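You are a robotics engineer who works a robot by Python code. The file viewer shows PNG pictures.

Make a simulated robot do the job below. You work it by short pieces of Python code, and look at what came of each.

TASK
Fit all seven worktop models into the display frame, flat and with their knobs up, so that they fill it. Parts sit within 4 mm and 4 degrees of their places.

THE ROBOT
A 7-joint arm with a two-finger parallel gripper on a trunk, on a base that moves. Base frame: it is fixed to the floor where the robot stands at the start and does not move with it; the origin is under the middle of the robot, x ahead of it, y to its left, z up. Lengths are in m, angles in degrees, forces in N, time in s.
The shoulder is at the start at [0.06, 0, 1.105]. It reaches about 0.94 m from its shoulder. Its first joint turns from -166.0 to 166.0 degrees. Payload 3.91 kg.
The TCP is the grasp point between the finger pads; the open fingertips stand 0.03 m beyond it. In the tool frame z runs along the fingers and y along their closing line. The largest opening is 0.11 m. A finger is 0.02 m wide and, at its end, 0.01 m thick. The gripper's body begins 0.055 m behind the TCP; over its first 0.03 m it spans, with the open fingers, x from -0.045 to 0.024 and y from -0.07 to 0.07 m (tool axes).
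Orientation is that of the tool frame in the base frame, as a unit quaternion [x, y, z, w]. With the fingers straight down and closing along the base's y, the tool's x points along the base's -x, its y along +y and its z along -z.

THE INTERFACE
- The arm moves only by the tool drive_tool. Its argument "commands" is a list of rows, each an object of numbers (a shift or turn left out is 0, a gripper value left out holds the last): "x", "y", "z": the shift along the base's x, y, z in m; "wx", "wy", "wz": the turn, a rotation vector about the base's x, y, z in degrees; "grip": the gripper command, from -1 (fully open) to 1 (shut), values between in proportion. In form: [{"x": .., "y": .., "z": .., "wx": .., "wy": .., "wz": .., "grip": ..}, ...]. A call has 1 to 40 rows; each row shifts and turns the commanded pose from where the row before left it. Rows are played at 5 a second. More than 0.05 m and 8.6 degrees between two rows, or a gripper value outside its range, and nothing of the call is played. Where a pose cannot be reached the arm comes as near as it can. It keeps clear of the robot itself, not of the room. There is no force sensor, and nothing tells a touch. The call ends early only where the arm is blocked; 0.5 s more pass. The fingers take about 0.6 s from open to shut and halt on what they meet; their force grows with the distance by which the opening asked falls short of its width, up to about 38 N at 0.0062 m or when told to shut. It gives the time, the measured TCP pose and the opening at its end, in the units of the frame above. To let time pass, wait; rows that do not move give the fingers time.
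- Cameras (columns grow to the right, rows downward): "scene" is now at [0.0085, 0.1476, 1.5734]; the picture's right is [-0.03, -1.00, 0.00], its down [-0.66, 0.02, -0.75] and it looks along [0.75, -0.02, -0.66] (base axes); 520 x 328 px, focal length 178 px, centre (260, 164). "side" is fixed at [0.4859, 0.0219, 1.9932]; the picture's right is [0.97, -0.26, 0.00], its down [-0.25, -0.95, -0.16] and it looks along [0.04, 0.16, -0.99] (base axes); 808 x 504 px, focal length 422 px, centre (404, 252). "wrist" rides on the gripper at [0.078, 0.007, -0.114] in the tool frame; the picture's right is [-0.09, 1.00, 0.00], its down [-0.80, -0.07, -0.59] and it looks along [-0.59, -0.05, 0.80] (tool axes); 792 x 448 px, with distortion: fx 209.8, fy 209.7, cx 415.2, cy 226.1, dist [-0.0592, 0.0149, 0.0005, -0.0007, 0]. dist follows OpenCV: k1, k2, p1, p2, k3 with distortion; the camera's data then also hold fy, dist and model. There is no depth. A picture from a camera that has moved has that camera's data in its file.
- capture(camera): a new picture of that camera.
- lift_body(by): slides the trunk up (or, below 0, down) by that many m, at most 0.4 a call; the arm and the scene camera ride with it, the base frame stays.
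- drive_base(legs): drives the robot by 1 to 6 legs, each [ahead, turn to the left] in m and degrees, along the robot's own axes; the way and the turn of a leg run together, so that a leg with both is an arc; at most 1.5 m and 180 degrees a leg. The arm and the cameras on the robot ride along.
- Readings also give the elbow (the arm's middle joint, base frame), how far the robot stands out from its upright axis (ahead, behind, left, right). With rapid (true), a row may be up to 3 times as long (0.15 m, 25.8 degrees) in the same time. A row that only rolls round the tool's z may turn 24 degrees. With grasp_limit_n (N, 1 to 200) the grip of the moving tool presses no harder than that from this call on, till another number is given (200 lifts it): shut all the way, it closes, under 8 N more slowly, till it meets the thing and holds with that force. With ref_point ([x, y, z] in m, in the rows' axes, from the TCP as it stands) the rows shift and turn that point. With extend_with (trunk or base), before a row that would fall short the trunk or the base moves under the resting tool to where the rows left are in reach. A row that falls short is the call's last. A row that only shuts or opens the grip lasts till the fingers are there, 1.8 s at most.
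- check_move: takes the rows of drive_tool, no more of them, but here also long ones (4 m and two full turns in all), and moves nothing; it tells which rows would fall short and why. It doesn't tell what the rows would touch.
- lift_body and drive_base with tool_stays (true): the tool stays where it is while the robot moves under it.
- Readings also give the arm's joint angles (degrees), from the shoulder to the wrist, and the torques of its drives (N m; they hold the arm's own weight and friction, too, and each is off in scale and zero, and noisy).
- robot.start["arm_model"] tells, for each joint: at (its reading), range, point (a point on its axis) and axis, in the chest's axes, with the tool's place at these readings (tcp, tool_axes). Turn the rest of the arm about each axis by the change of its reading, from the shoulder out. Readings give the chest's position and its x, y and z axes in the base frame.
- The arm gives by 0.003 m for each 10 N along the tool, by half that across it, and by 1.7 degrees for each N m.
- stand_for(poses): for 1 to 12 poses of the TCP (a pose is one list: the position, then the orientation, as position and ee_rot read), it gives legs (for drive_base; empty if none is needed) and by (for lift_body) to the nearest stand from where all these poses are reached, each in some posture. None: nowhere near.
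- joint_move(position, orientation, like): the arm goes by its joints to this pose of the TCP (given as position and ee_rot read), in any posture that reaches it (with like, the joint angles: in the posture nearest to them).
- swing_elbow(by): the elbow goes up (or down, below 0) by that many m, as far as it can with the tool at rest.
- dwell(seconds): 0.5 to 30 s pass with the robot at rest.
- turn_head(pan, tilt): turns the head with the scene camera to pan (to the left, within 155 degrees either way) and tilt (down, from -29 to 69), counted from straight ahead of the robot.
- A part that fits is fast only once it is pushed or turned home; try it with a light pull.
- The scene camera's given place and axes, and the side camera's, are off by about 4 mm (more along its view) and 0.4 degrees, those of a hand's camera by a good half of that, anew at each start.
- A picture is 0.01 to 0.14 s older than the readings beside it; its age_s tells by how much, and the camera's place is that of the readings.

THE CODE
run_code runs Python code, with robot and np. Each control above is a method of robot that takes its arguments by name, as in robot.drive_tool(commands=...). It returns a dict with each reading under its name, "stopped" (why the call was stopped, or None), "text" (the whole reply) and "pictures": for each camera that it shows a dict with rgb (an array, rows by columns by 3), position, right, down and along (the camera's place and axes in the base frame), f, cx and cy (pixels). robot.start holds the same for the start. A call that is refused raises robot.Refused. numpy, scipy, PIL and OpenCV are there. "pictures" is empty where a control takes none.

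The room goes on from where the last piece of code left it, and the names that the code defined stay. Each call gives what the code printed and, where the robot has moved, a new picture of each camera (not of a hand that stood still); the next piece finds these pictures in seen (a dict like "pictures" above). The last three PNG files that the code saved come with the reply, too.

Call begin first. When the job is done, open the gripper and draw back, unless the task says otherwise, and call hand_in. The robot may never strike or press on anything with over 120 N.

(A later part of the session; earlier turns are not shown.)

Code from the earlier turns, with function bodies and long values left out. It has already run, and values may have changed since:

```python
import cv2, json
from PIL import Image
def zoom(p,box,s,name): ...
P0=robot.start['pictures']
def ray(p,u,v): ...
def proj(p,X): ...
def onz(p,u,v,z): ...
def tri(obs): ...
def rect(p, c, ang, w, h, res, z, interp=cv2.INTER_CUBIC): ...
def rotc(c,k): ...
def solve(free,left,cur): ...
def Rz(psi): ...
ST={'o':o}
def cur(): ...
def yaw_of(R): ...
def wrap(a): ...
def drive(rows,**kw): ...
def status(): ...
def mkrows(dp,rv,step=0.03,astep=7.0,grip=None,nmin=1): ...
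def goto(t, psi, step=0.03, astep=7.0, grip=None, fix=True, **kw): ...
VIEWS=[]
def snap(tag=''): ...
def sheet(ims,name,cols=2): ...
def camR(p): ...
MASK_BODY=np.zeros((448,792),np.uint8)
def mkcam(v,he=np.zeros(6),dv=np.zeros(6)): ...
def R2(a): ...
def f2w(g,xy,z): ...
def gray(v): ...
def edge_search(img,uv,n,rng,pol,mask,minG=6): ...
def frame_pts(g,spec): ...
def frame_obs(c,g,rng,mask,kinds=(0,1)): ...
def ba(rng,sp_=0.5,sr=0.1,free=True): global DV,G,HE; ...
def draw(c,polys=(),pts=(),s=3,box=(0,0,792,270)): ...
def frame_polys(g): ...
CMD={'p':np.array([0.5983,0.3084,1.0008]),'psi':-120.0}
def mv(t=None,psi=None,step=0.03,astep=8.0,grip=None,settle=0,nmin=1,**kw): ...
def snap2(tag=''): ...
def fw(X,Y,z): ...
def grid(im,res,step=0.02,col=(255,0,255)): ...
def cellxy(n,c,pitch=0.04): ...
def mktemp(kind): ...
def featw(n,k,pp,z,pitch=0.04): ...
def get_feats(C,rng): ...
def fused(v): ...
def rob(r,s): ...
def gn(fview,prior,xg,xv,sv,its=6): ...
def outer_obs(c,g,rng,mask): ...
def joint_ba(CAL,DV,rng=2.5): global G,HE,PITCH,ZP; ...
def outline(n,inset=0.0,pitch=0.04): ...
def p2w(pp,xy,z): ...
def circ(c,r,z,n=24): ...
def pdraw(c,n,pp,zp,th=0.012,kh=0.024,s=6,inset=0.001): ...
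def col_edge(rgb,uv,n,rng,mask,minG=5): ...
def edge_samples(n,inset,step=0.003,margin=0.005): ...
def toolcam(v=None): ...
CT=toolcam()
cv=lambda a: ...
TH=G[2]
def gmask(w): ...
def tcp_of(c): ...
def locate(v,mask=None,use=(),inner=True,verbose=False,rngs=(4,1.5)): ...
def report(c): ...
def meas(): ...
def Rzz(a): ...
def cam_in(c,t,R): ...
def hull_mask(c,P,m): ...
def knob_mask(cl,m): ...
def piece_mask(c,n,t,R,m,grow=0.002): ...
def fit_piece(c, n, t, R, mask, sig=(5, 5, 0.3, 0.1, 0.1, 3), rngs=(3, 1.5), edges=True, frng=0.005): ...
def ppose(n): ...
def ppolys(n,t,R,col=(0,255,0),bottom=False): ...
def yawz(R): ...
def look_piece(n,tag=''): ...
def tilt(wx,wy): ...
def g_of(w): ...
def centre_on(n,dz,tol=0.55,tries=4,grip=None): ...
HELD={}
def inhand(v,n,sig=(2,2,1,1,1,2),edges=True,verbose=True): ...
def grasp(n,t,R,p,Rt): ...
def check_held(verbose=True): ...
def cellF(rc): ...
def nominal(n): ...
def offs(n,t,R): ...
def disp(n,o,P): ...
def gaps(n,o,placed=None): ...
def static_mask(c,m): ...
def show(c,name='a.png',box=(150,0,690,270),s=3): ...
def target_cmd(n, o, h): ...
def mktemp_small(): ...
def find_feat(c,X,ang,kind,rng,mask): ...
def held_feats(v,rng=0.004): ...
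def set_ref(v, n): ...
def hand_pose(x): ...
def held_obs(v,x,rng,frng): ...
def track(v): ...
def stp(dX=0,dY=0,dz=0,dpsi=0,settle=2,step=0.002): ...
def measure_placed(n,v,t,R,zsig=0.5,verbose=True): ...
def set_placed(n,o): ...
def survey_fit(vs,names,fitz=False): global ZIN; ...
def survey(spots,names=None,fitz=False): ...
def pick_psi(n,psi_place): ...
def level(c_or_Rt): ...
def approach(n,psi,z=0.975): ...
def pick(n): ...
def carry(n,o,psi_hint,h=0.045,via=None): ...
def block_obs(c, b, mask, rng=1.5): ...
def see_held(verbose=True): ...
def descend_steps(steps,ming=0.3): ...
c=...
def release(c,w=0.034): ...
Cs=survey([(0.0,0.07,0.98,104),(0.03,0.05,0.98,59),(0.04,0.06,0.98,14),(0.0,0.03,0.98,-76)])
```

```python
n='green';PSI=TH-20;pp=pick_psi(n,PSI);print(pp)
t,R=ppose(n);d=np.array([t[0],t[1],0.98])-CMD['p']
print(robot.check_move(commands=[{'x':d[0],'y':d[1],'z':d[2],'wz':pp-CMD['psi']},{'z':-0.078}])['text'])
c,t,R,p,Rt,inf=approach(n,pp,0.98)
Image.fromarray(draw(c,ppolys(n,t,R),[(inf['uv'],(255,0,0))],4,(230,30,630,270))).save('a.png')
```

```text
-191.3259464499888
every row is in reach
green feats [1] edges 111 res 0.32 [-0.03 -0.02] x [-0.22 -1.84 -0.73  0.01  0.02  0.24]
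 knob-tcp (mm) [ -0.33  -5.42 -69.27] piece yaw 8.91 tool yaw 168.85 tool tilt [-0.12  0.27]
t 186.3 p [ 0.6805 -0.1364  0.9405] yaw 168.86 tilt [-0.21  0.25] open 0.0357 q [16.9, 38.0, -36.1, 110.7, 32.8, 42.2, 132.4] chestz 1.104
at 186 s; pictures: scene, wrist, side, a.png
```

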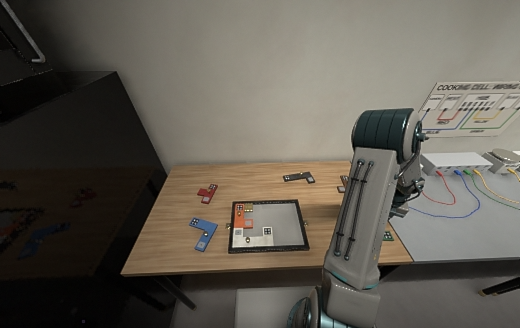

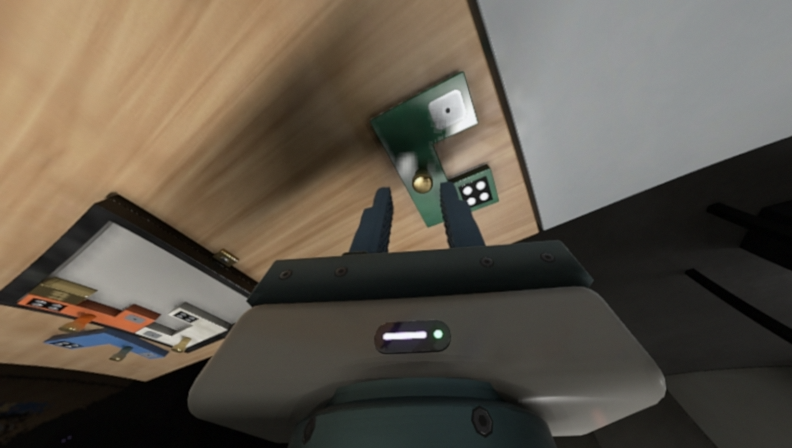

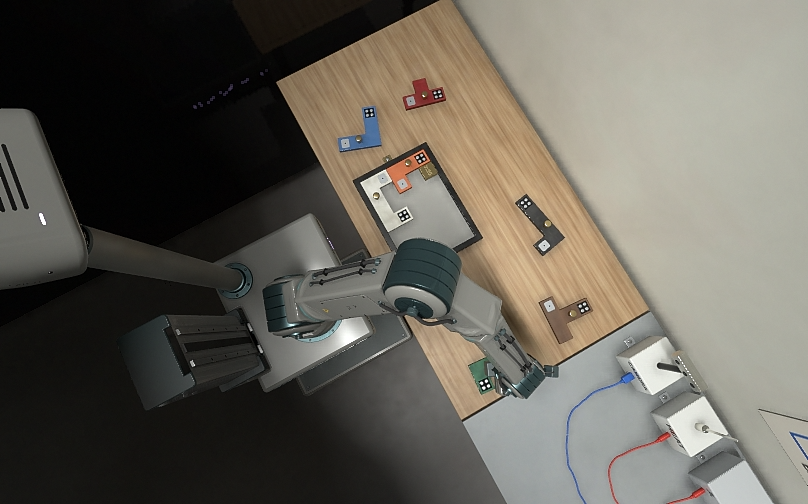

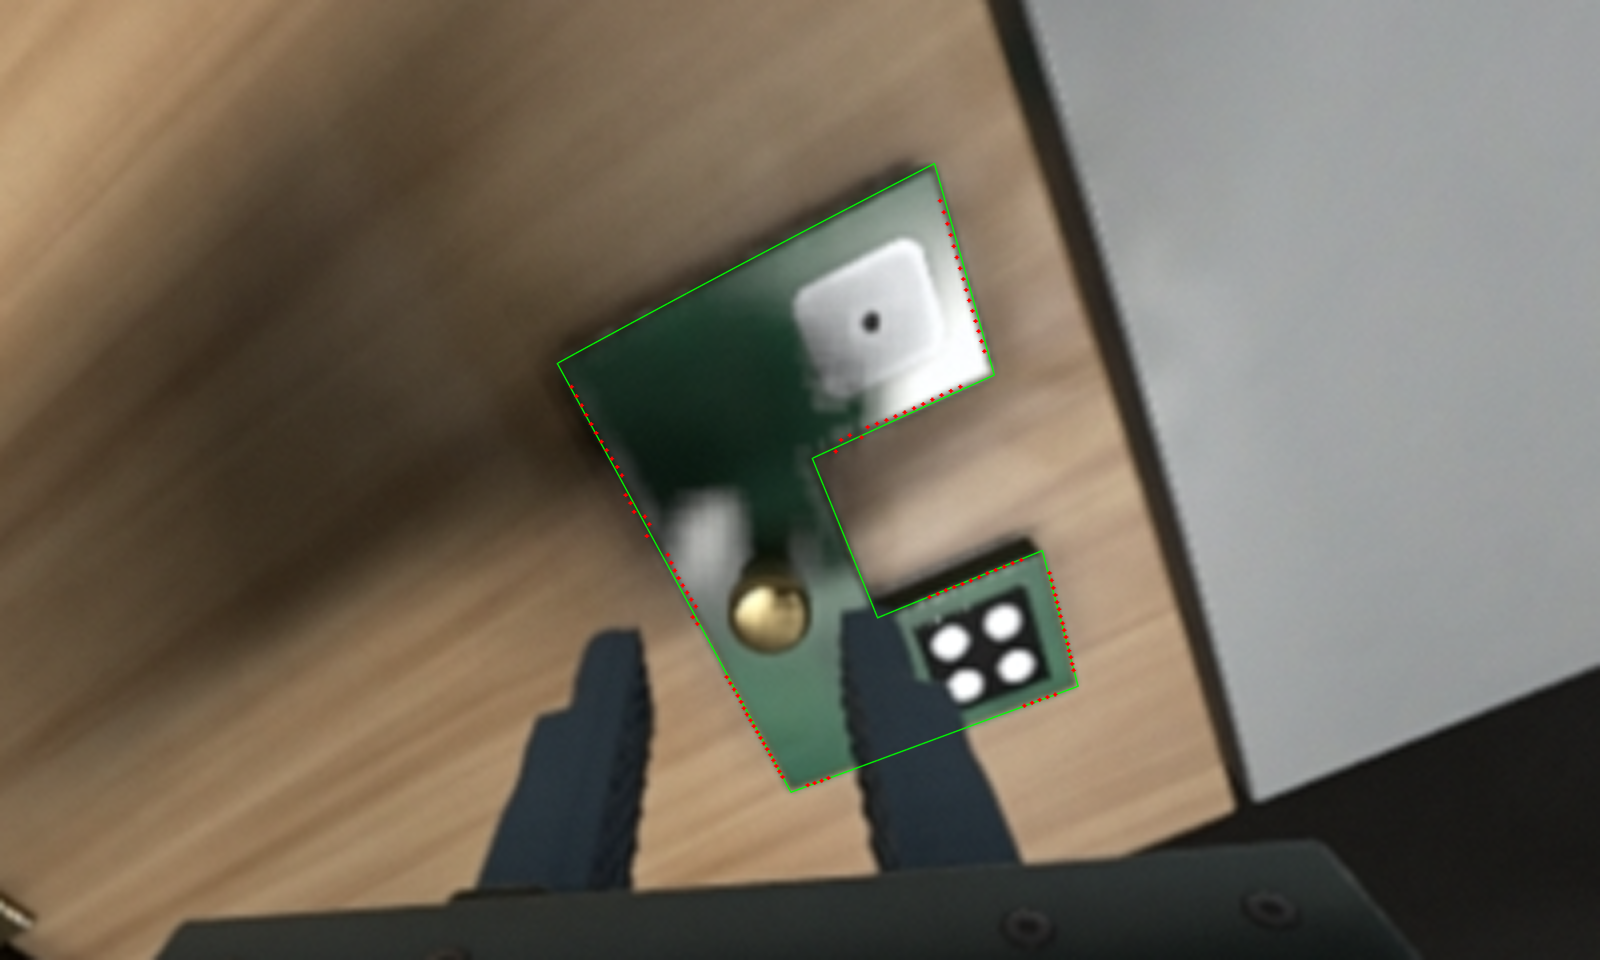

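```python
v=pick(n)
c=carry(n,[-0.45,0.7,0],PSI,via=[(fw(0,-0.2,0),pp+70),(fw(0,-0.04,0),PSI)]);show(c)
```

```text
green feats [1] edges 111 res 0.30 [-0.03 -0.02] x [-0.01  0.01 -0.73  0.01  0.02 -0.  ]
 knob-tcp (mm) [ -0.34  -5.41 -69.27] piece yaw 8.91 tool yaw 168.85 tool tilt [-0.12  0.27]
green feats [1] edges 94 res 0.21 [-0.05 -0.  ] x [-0.46  0.11 -0.48  0.    0.01  0.07]
 knob-tcp (mm) [  0.19   1.25 -57.47] piece yaw 8.98 tool yaw 168.90 tool tilt [-0.21  0.22]
green feats [1] edges 100 res 0.26 [-0.03  0.03] x [-0.29  0.88  0.44 -0.    0.04  0.01]
 knob-tcp (mm) [  0.33   0.15 -58.9 ] piece yaw 8.92 tool yaw 168.84 tool tilt [-0.15  0.21]
green feats [1] edges 54 res 0.15 [-0.06  0.01] x [-1.25  0.87 -0.57  0.01  0.02  0.04]
 knob-tcp (mm) [ -0.36   1.13 -30.56] piece yaw 8.95 tool yaw 168.87 tool tilt [-0.21  0.25]
green feats [1] edges 63 res 0.23 [-0.05  0.02] x [-0.17  0.44 -0.48  0.01  0.02 -0.02]
 knob-tcp (mm) [ -0.13  -0.25 -31.78] piece yaw 8.89 tool yaw 168.84 tool tilt [-0.21  0.3 ]
opening 0.0167
ref green feats [1] edges 71 res 0.16 [-0.05  0.02] x [ 0.03  0.28 -0.57  0.01  0.01 -0.1 ] [ 0.01  0.14 31.93] [-0.26 -0.29] [1]
0.0167 hand x [ 0.03  0.05  0.15  0.1  -0.31  0.02] marks {1: 0.95} res [-0.05 -0.  ] edges 59 0.12
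0.0167 hand x [ 0.04  0.05  0.17  0.11 -0.32  0.01] marks {1: 0.95} res [-0.05 -0.  ] edges 62 0.12
0.0167 hand x [ 0.05  0.04  0.14  0.14 -0.34  0.02] marks {1: 0.95} res [-0.05 -0.01] edges 74 0.14
t 204.9 p [0.5867 0.3459 0.9575] yaw -5.62 tilt [ 0.22 -0.13] open 0.0167 q [-16.0, 22.5, 8.5, 126.6, -6.6, 31.1, 48.8] chestz 1.1062
off [ 1.37  4.81 -0.01] under [1.51 4.8 ] bottom-floor 45.0..46.6 {'orange+X': -1.05, 'white-X': 2.96, 'white+Y': -3.01, 'block+X': -0.53, 'orange-X': 2.85, 'orange+Y': -3.47, 'white-Y': 4.99}
     sides [9, 36, 39, 22] feats 2 res 0.06 0.12 dv [-0.3  -0.85  0.36 -0.01 -0.02 -0.03] | hand x [ 0.19 -0.02 -0.03  0.05 -0.77  0.06] marks {1: 0.98} res [-0.02  0.01] edges 74 0.22 tcp-cmd [0.7 4.5 0.8]
at 205 s; pictures: scene, wrist, side, a.png
```

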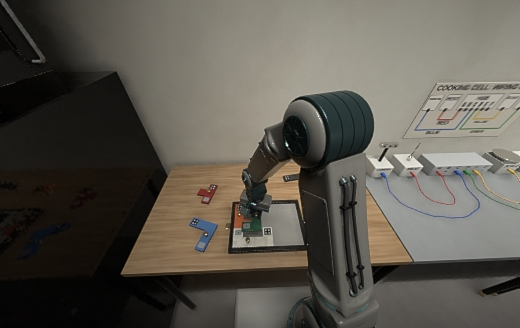

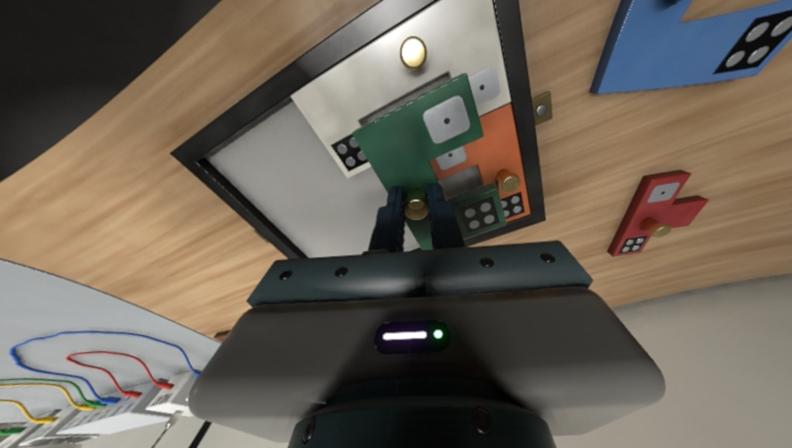

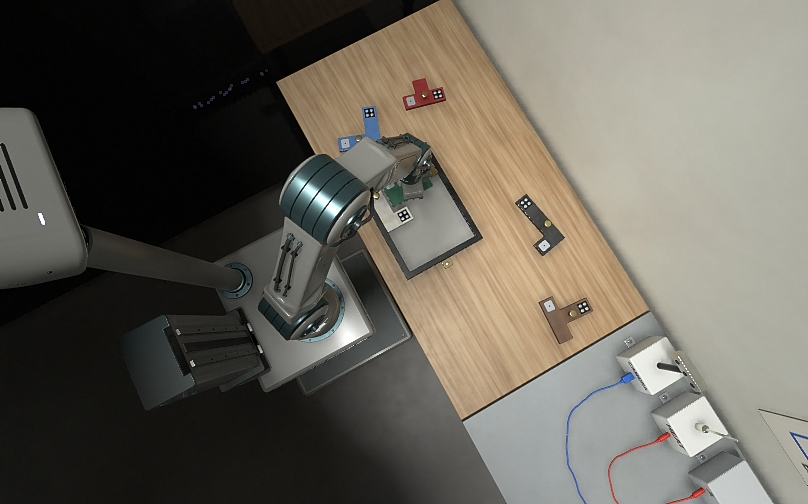

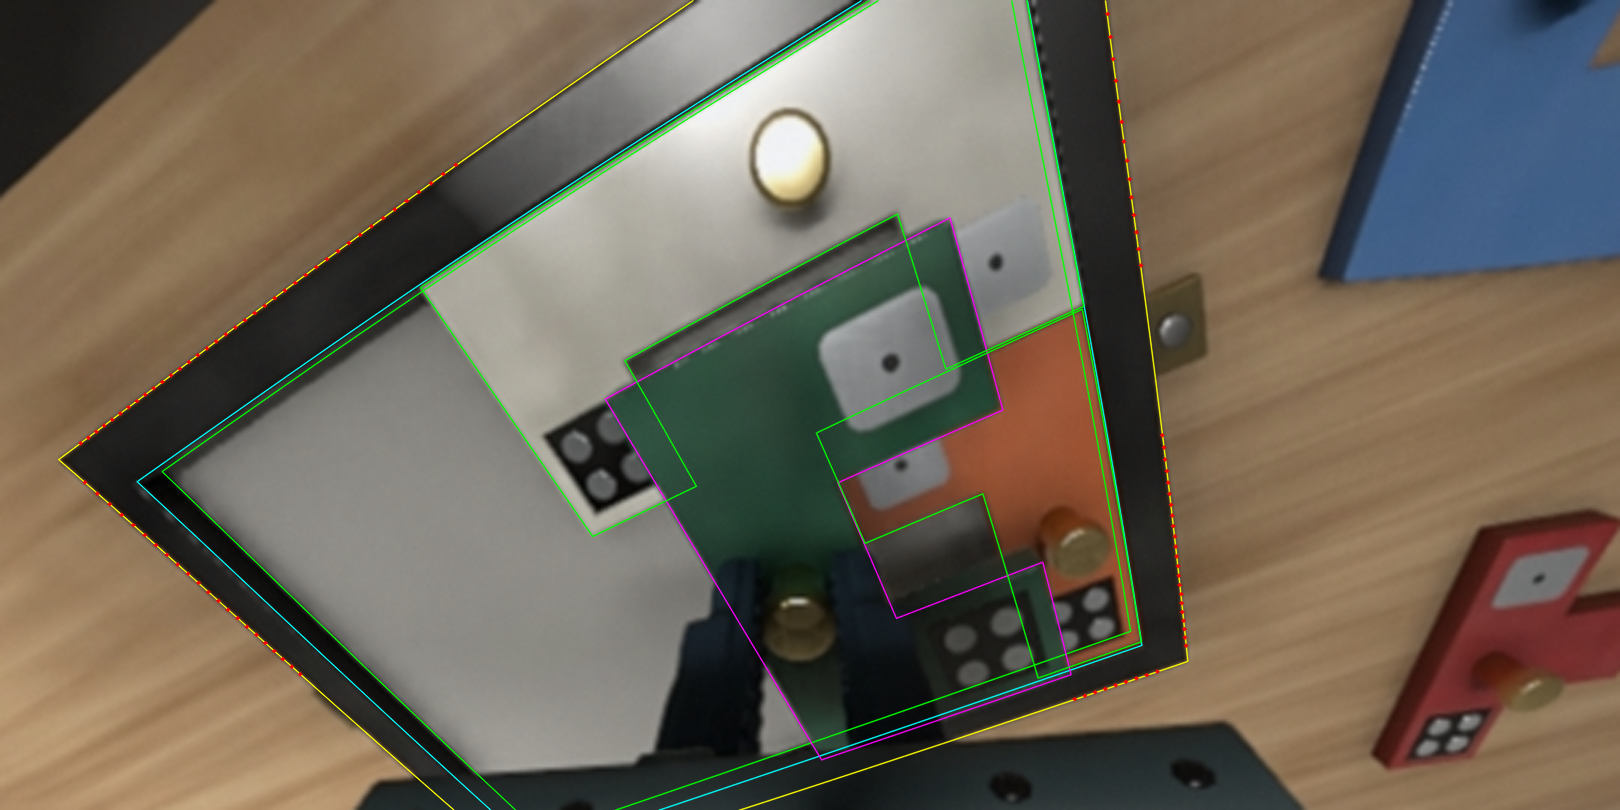

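```python
def gmask(w):
    m=MASK_BODY.copy()
    for sg in (-1,1):
        P=np.array([[x,sg*y,z] for x in (-0.010,0.0105) for z,yy in ((0.029,0.0105),(0.008,0.0145),(-0.05,0.0165)) for y in (w/2-0.0005,w/2+yy)])
        cv2.fillConvexPoly(m,cv2.convexHull(proj(CT,P).round().astype(np.int32)),1)
    return m
stp(-2,-4,-30,step=0.008);c=see_held();show(c,box=(280,30,620,270),s=5)
im=VIEWS[-1]['rgb'].copy();im=np.clip((im/255.)**0.6*255,0,255).astype(np.uint8);mm=gmask(0.0167)
cs,_=cv2.findContours(mm,cv2.RETR_LIST,cv2.CHAIN_APPROX_NONE);cv2.drawContours(im,cs,-1,(255,0,0),1);zoom(im,(340,160,540,270),6,'b.png')
```

```text
off [-1.42  0.57  0.03] under [-1.31  0.58] bottom-floor 14.4..15.6 {'orange+X': 1.82, 'white-X': 0.09, 'white+Y': 1.23, 'block+X': 2.33, 'orange-X': 0.01, 'orange+Y': 0.77, 'white-Y': 0.72}
     sides [0, 34, 40, 22] feats 3 res 0.07 0.08 dv [ 0.71 -0.31 -0.24  0.01 -0.04 -0.06] | hand x [ 0.1   0.01  0.1   0.01 -0.55  0.05] marks {0: 0.96, 1: 0.98} res [-0.04 -0.05 -0.02  0.  ] edges 80 0.20 tcp-cmd [-0.   4.   0.1]
at 206 s; pictures: scene, wrist, side, a.png, b.png
```

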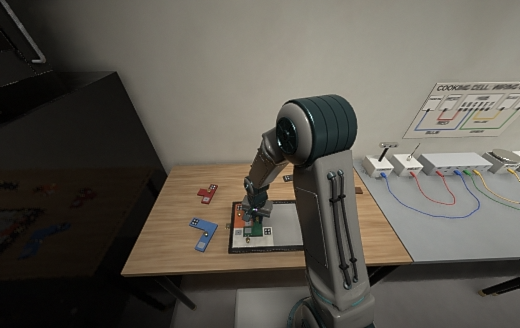

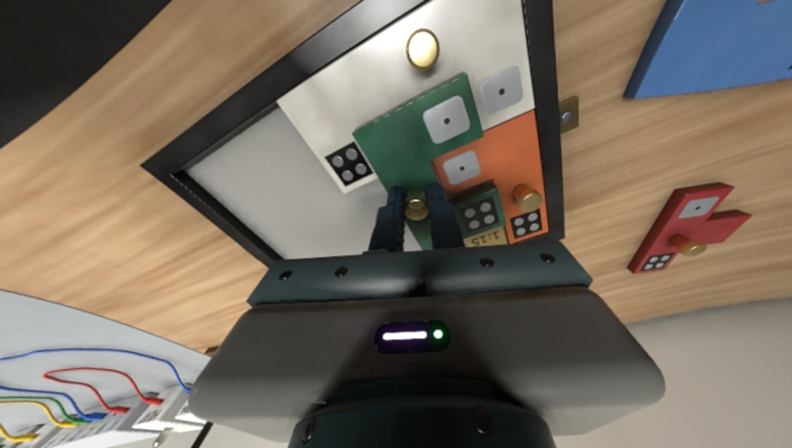

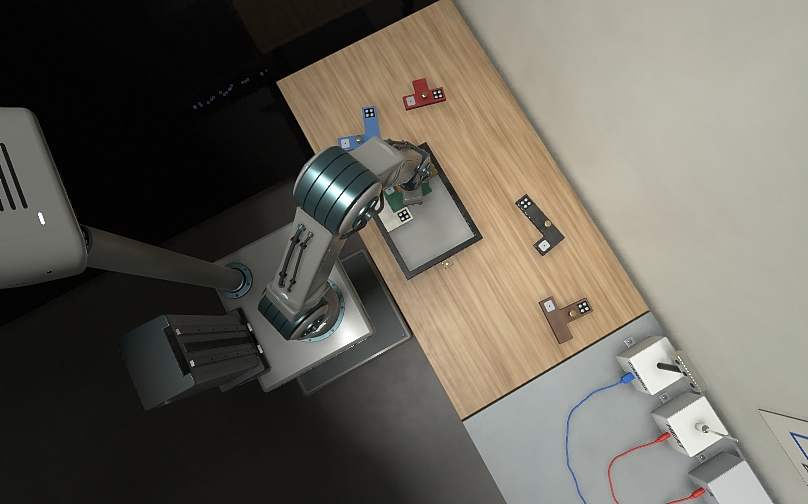

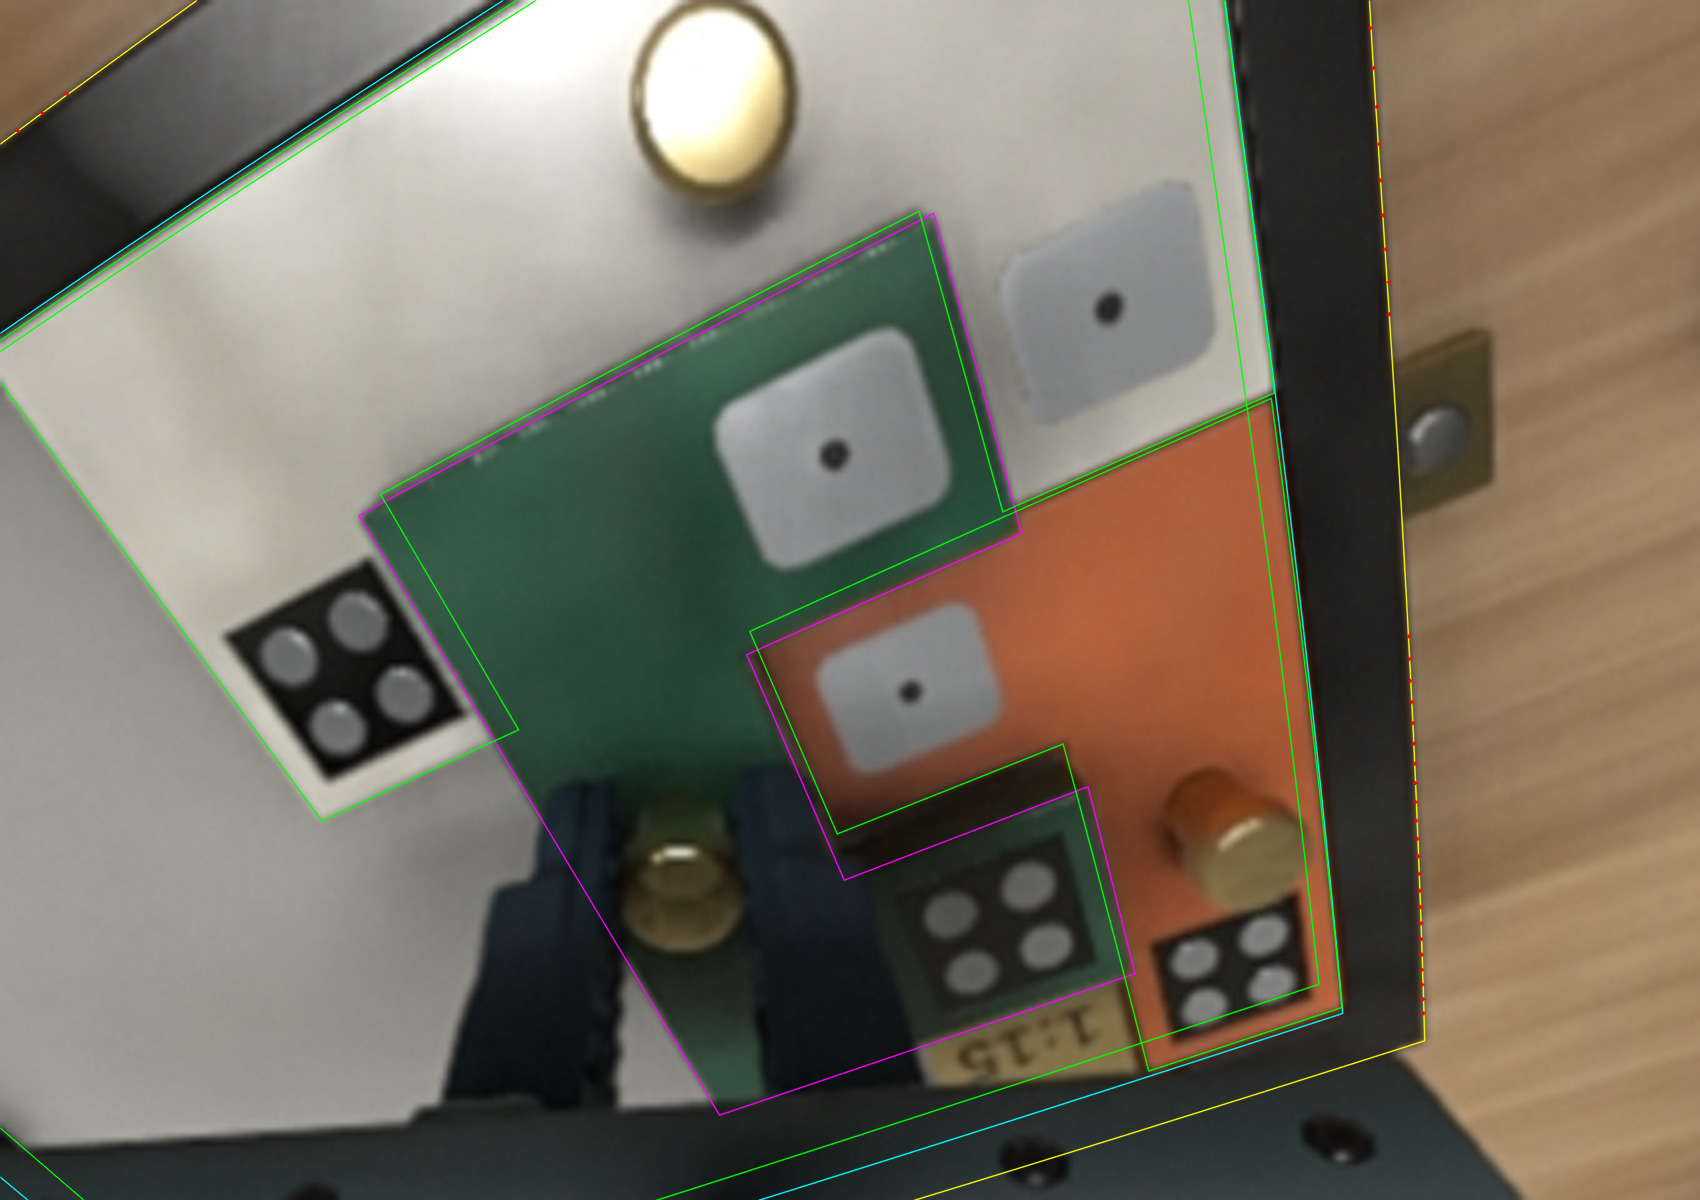

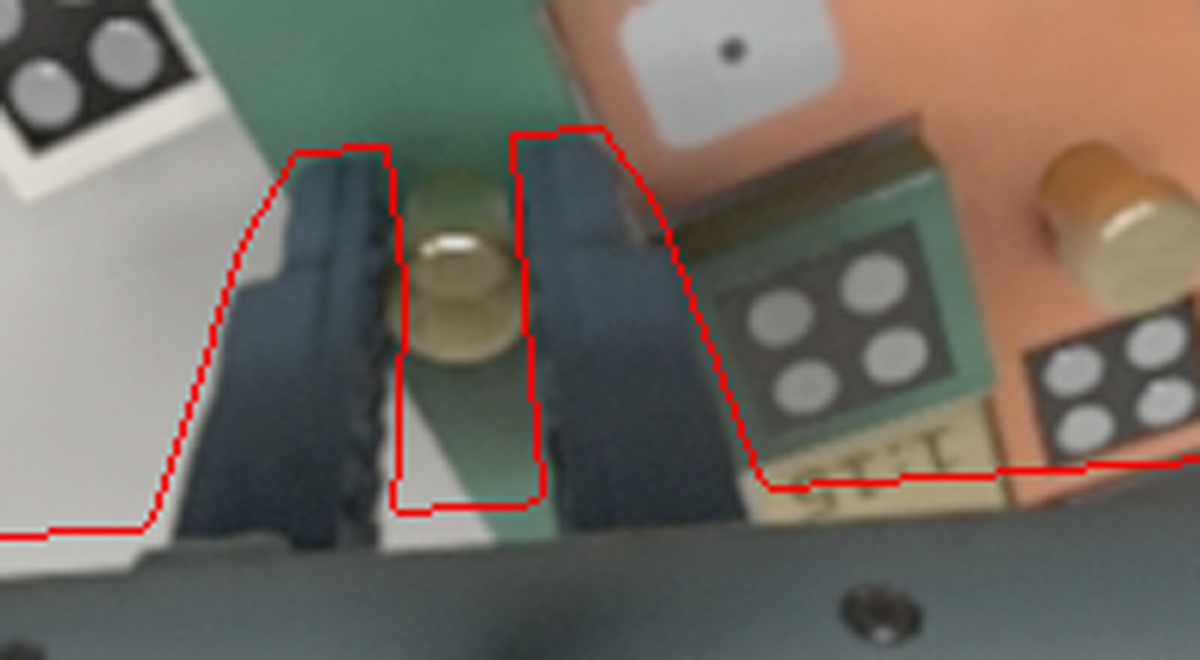

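```python
def brief(c):
    g=gaps(HELD['n'],c['ob']);k=min(g,key=g.get)
    print('  under',np.round(c['ob'],2),'z %.1f..%.1f'%(c['zb'].min(),c['zb'].max()),'min gap',k,g[k],'hand',np.round(HELD['x'],2),c['info'].split(' dv')[0])
def servo(goal,c=None,zlo=11.5,zhi=13.0,tol=0.33,ytol=0.27,its=12):
    goal=np.array(goal,float)
    if c is None:c=see_held(False)
    for i in range(its):
        brief(c);e=goal-c['ob'];z=c['zb'].min();dz=0 if zlo<=z<=zhi else (zlo+zhi)/2-z
        if abs(e[0])<tol and abs(e[1])<tol and abs(e[2])<ytol and dz==0: return c,True
        f=lambda a,t_:0 if abs(a)<t_ else (a*0.7 if abs(a)<1.2 else a-np.sign(a)*0.2)
        if dz<-3: dz+=1
        stp(f(e[0],tol),f(e[1],tol),dz,0 if abs(e[2])<ytol else 0.8*e[2],step=0.005);c=see_held(False)
    brief(c);return c,False
def insert(c,ming=0.1):
    for dz in (2,2,3,3):
        z0=c['zb'].mean();dz=min(dz,z0-0.6)
        if dz<0.5:break
        stp(0,0,-dz);c=see_held(False);brief(c)
        if c['zb'].min()>9.3 and min(gaps(HELD['n'],c['ob']).values())<ming: print('PAUSE gap');return c,False
        if c['zb'].max()>10.2 and z0-c['zb'].mean()<dz-1.3: print('PAUSE blocked?');return c,False
    return c,True
c,ok=servo([-0.45,0.7,0.05],c)
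if ok: c,ok=insert(c)
print(ok,gaps(n,c['ob']));show(c,box=(280,30,620,270),s=5)
```

```text
under [-1.31  0.58  0.03] z 14.4..15.6 min gap orange-X 0.01 hand [ 0.1   0.01  0.1   0.01 -0.55  0.05] sides [0, 34, 40, 22] feats 3 res 0.07 0.08
  under [-0.21  0.48  0.03] z 12.5..13.6 min gap white-Y 0.63 hand [ 0.12 -0.    0.02  0.03 -0.54  0.03] sides [0, 34, 41, 22] feats 3 res 0.09 0.08
  under [0.03 0.74 0.04] z 11.1..12.1 min gap orange+X 0.48 hand [ 0.12 -0.01 -0.07  0.05 -0.48  0.01] sides [0, 34, 41, 22] feats 3 res 0.07 0.06
  under [-0.68  0.16  0.02] z 9.1..10.1 min gap white-Y 0.32 hand [ 0.12 -0.04 -0.12 -0.03 -0.32  0.01] sides [0, 33, 41, 22] feats 3 res 0.06 0.05
  under [-1.06  1.27 -0.03] z 5.4..6.5 min gap orange+Y 0.06 hand [ 0.09 -0.02 -0.07  0.04 -0.46 -0.  ] sides [0, 32, 42, 22] feats 3 res 0.09 0.03
  under [-1.12  1.33  0.07] z 4.1..4.5 min gap orange+Y 0.03 hand [ 0.05 -0.06 -0.36  0.08 -0.14 -0.04] sides [0, 32, 42, 22] feats 3 res 0.08 0.05
True {'orange+X': 1.66, 'white-X': 0.24, 'white+Y': 0.49, 'block+X': 2.15, 'orange-X': 0.19, 'orange+Y': 0.03, 'white-Y': 1.44}
at 210 s; pictures: scene, wrist, side, a.png
```

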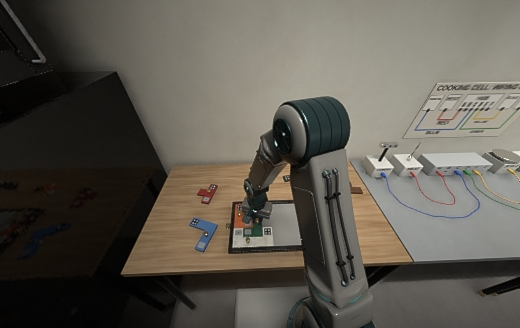

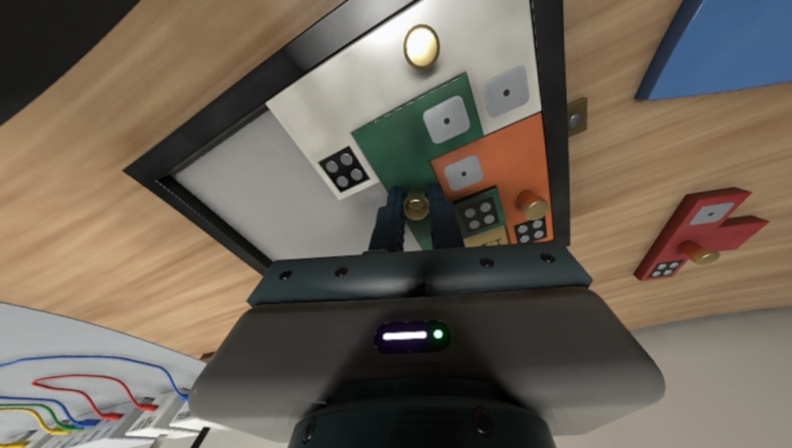

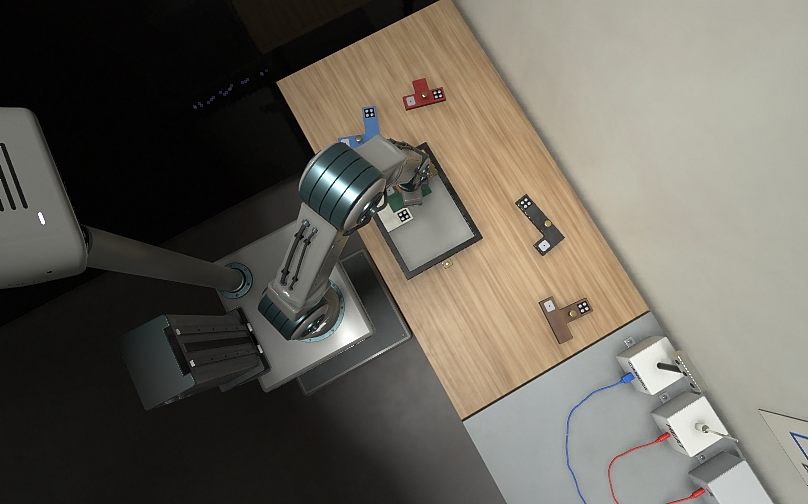

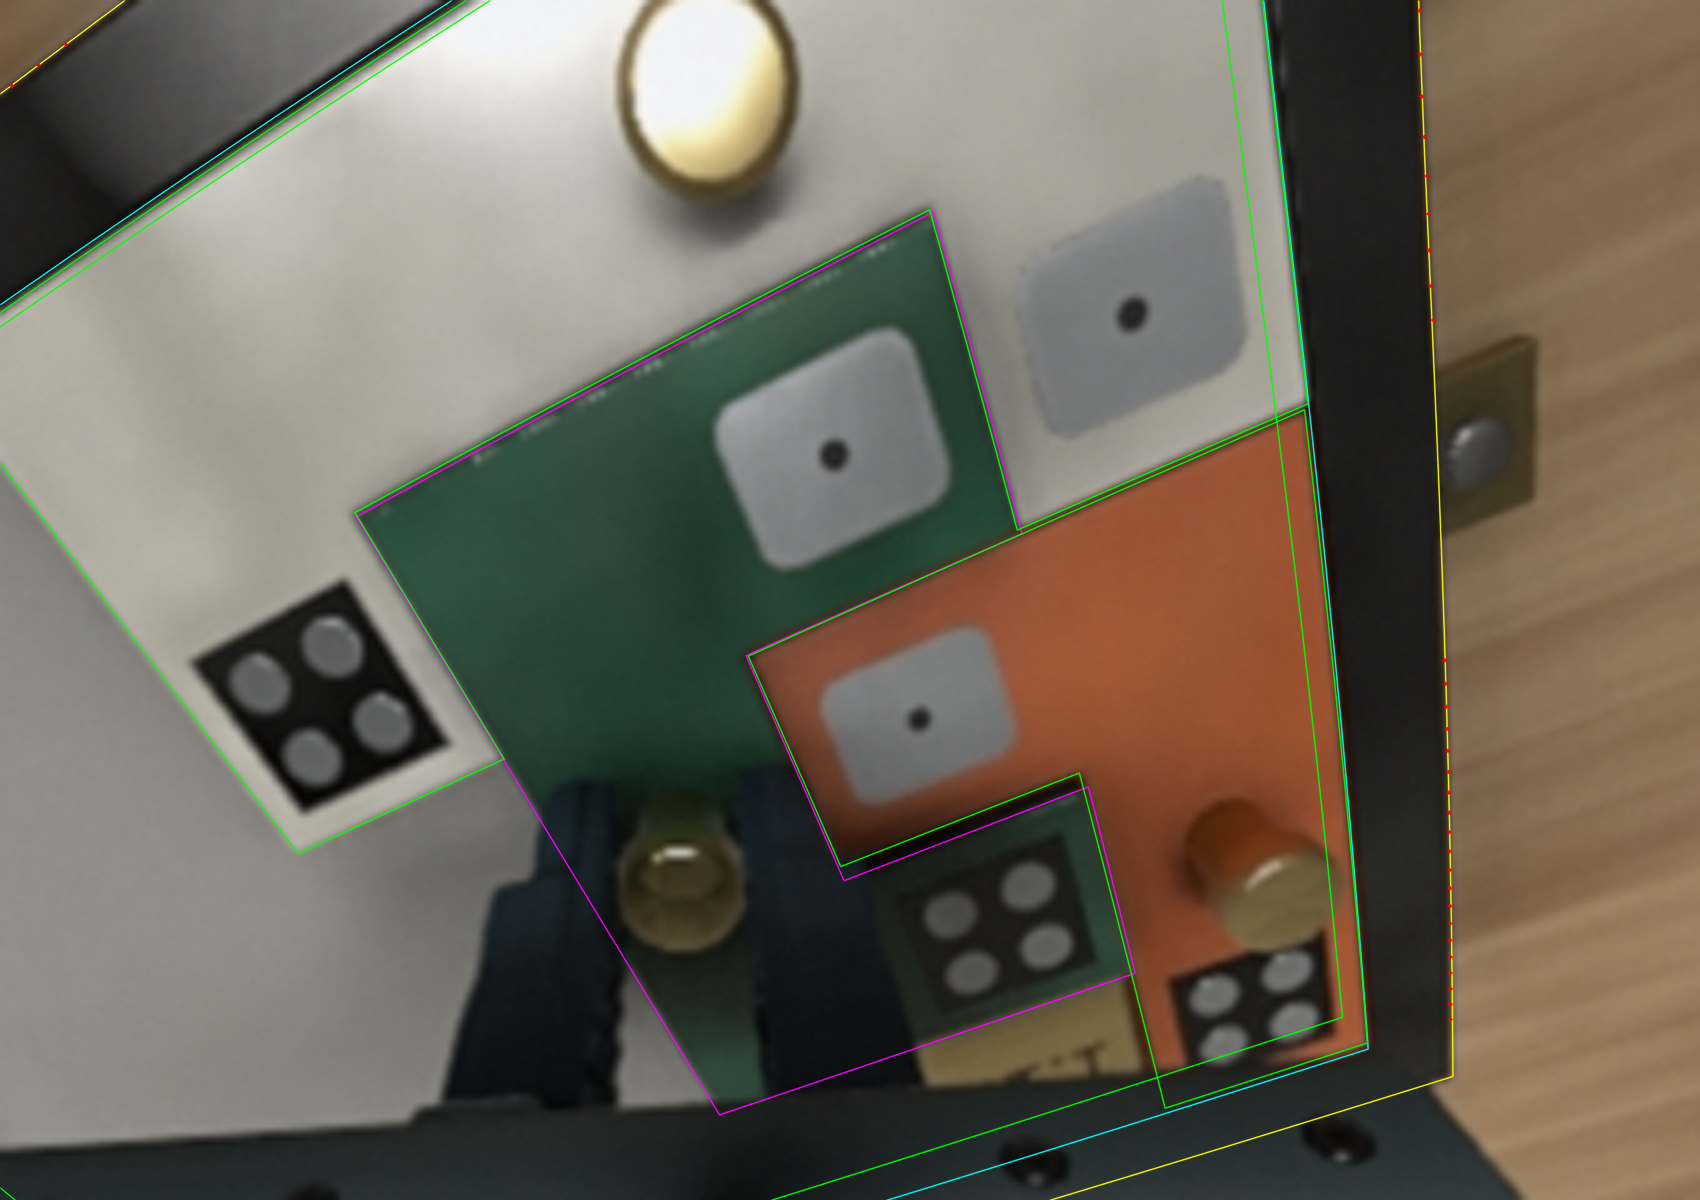

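```python
def seat(c,dx=0,dy=0):
    for i in range(4):
        z=c['zb'].mean()
        if z<0.45 and i>0:break
        stp(dx if i==0 else 0,dy if i==0 else 0,-min(max(z-0.1,0.6),2.5));c=see_held(False);brief(c)
        if z-c['zb'].mean()<0.1 and i>1:break
    return c
c=seat(c,0.3,-0.2)
if c['zb'].mean()<1.0:
    release(c)
    Cs=survey([(0.03,0.06,0.98,14),(0.0,0.0,0.98,-76),(0.05,-0.02,1.0,14)]);status()
    show(Cs[0])
```

```text
under [-0.97  0.59  0.1 ] z 1.4..2.0 min gap orange-X 0.33 hand [ 0.08 -0.07 -0.42 -0.02 -0.17 -0.06] sides [0, 30, 43, 22] feats 3 res 0.08 0.12
  under [-0.84  0.61  0.09] z 0.2..0.9 min gap orange-X 0.46 hand [ 0.09 -0.06 -0.36 -0.01 -0.27 -0.05] sides [0, 30, 42, 22] feats 3 res 0.07 0.06
  under [-0.63  0.76  0.06] z -0.8..0.1 min gap orange+Y 0.59 hand [ 0.1  -0.02  0.01 -0.07 -0.36 -0.02] sides [0, 30, 43, 22] feats 3 res 0.07 0.07
opening 0.0336
z 879.98 marks [5, 4, 6] res [0.06 0.07 0.06] [0.11 0.08 0.16]
  white [-0.47  0.85  0.02] sd [0.11 0.11 0.05] {'wall-X': 0.61, 'wall+Y': 0.22, 'green+X': 0.54, 'orange+X': 0.85, 'green-Y': 1.13, 'green+Y': 0.8}
  orange [-0.59  0.75  0.14] sd [0.13 0.12 0.11] {'wall+Y': 0.2, 'green-Y': 0.85, 'white-X': 0.85, 'green+X': 0.59, 'green-X': 1.4, 'wall+X': 1.64, 'block-Y': 1.8}
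  green [-0.81  0.79  0.12] sd [0.1  0.1  0.07] {'orange+X': 1.4, 'white-X': 0.54, 'white+Y': 1.13, 'block+X': 1.86, 'orange-X': 0.59, 'orange+Y': 0.85, 'white-Y': 0.8}
t 223.3 p [0.6504 0.2993 0.9997] yaw 14.14 tilt [0. 0.] open 0.0336 q [-3.2, 20.6, 11.4, 119.6, -6.3, 40.4, 18.3] chestz 1.1048
at 223 s; pictures: scene, wrist, side, a.png
```

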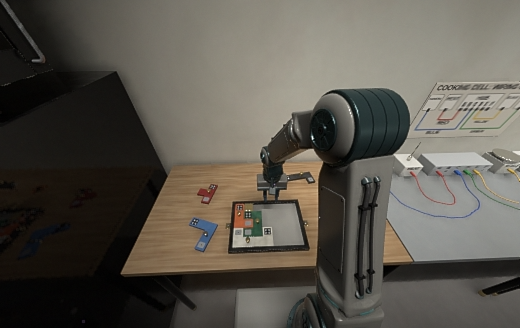

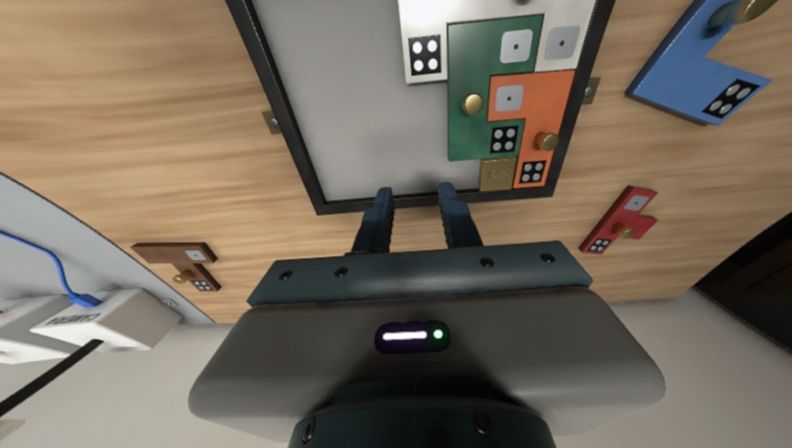

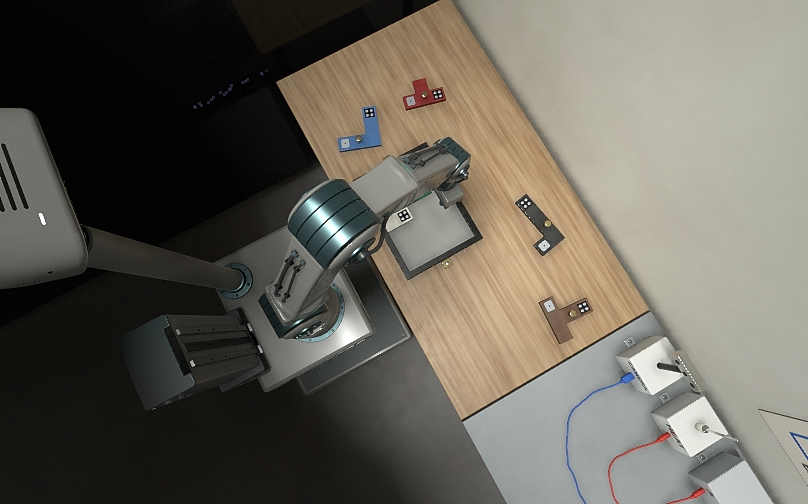

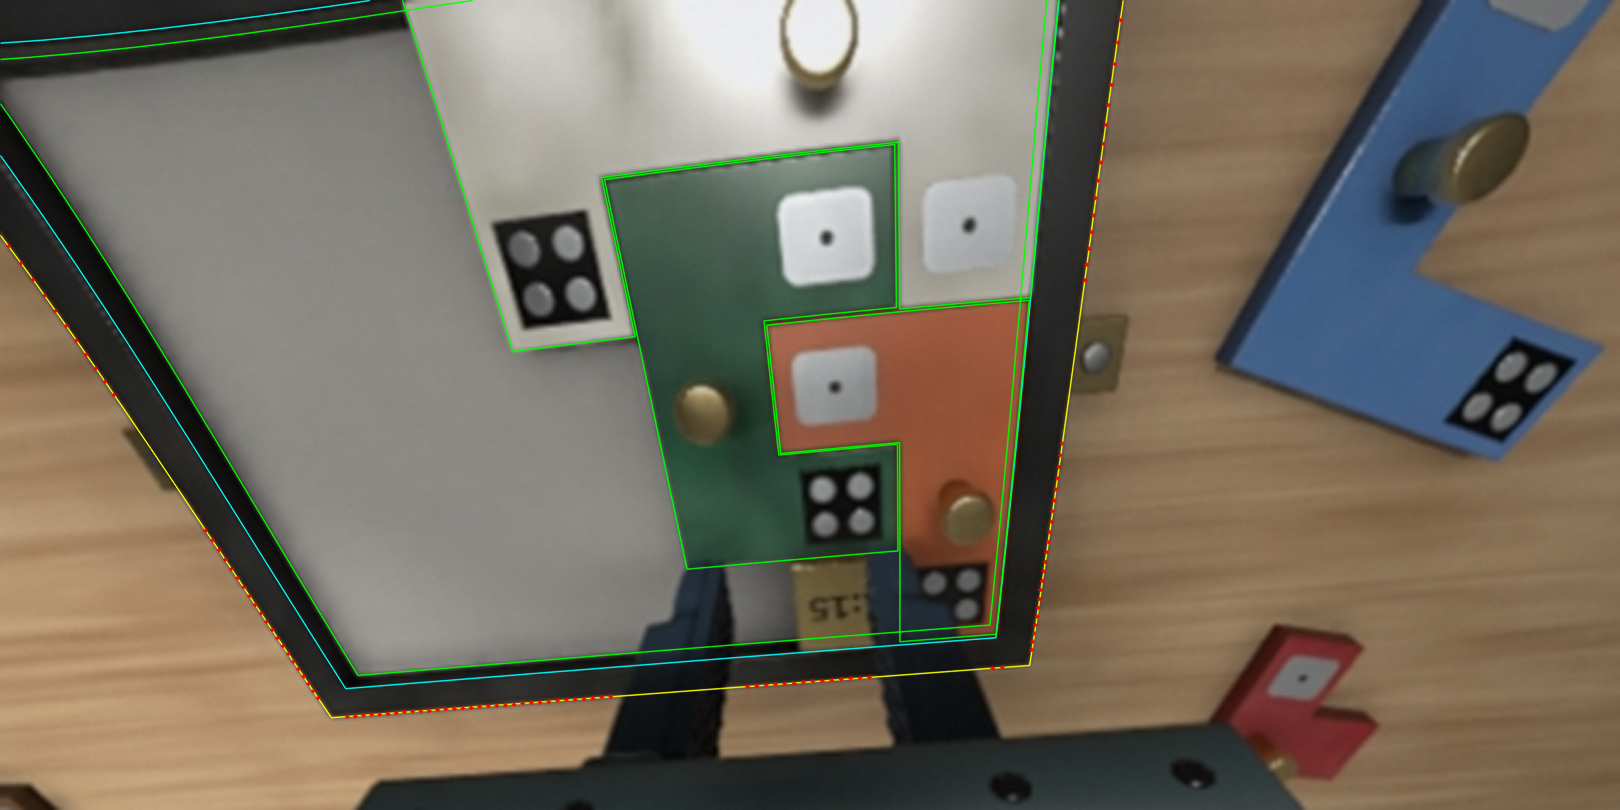

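```python
print('pole top',tri([(P0['side'],688,372),(P0['scene'],316,117)])[0])
n='brown';PSI=TH+90;pp=pick_psi(n,PSI);print(pp)
c,t,R,p,Rt,inf=approach(n,pp,0.98)
Image.fromarray(draw(c,ppolys(n,t,R),[(inf['uv'],(255,0,0))],4,(230,30,630,270))).save('a.png')
```

```text
pole top [ 1.05791631 -0.24249936  1.04152722]
-80.38712670154405
brown feats [1] edges 100 res 0.09 [0.01 0.03] x [ 0.66 -0.96  0.57  0.02 -0.    0.07]
 knob-tcp (mm) [  0.64  -4.57 -69.35] piece yaw 9.69 tool yaw -80.09 tool tilt [-0.  -0.1]
t 227.8 p [ 0.9125 -0.067   0.9415] yaw -80.18 tilt [-0.06 -0.25] open 0.0357 q [22.7, 57.2, -13.1, 62.5, 12.4, 61.5, 58.0] chestz 1.1045
at 228 s; pictures: scene, wrist, side, a.png
```

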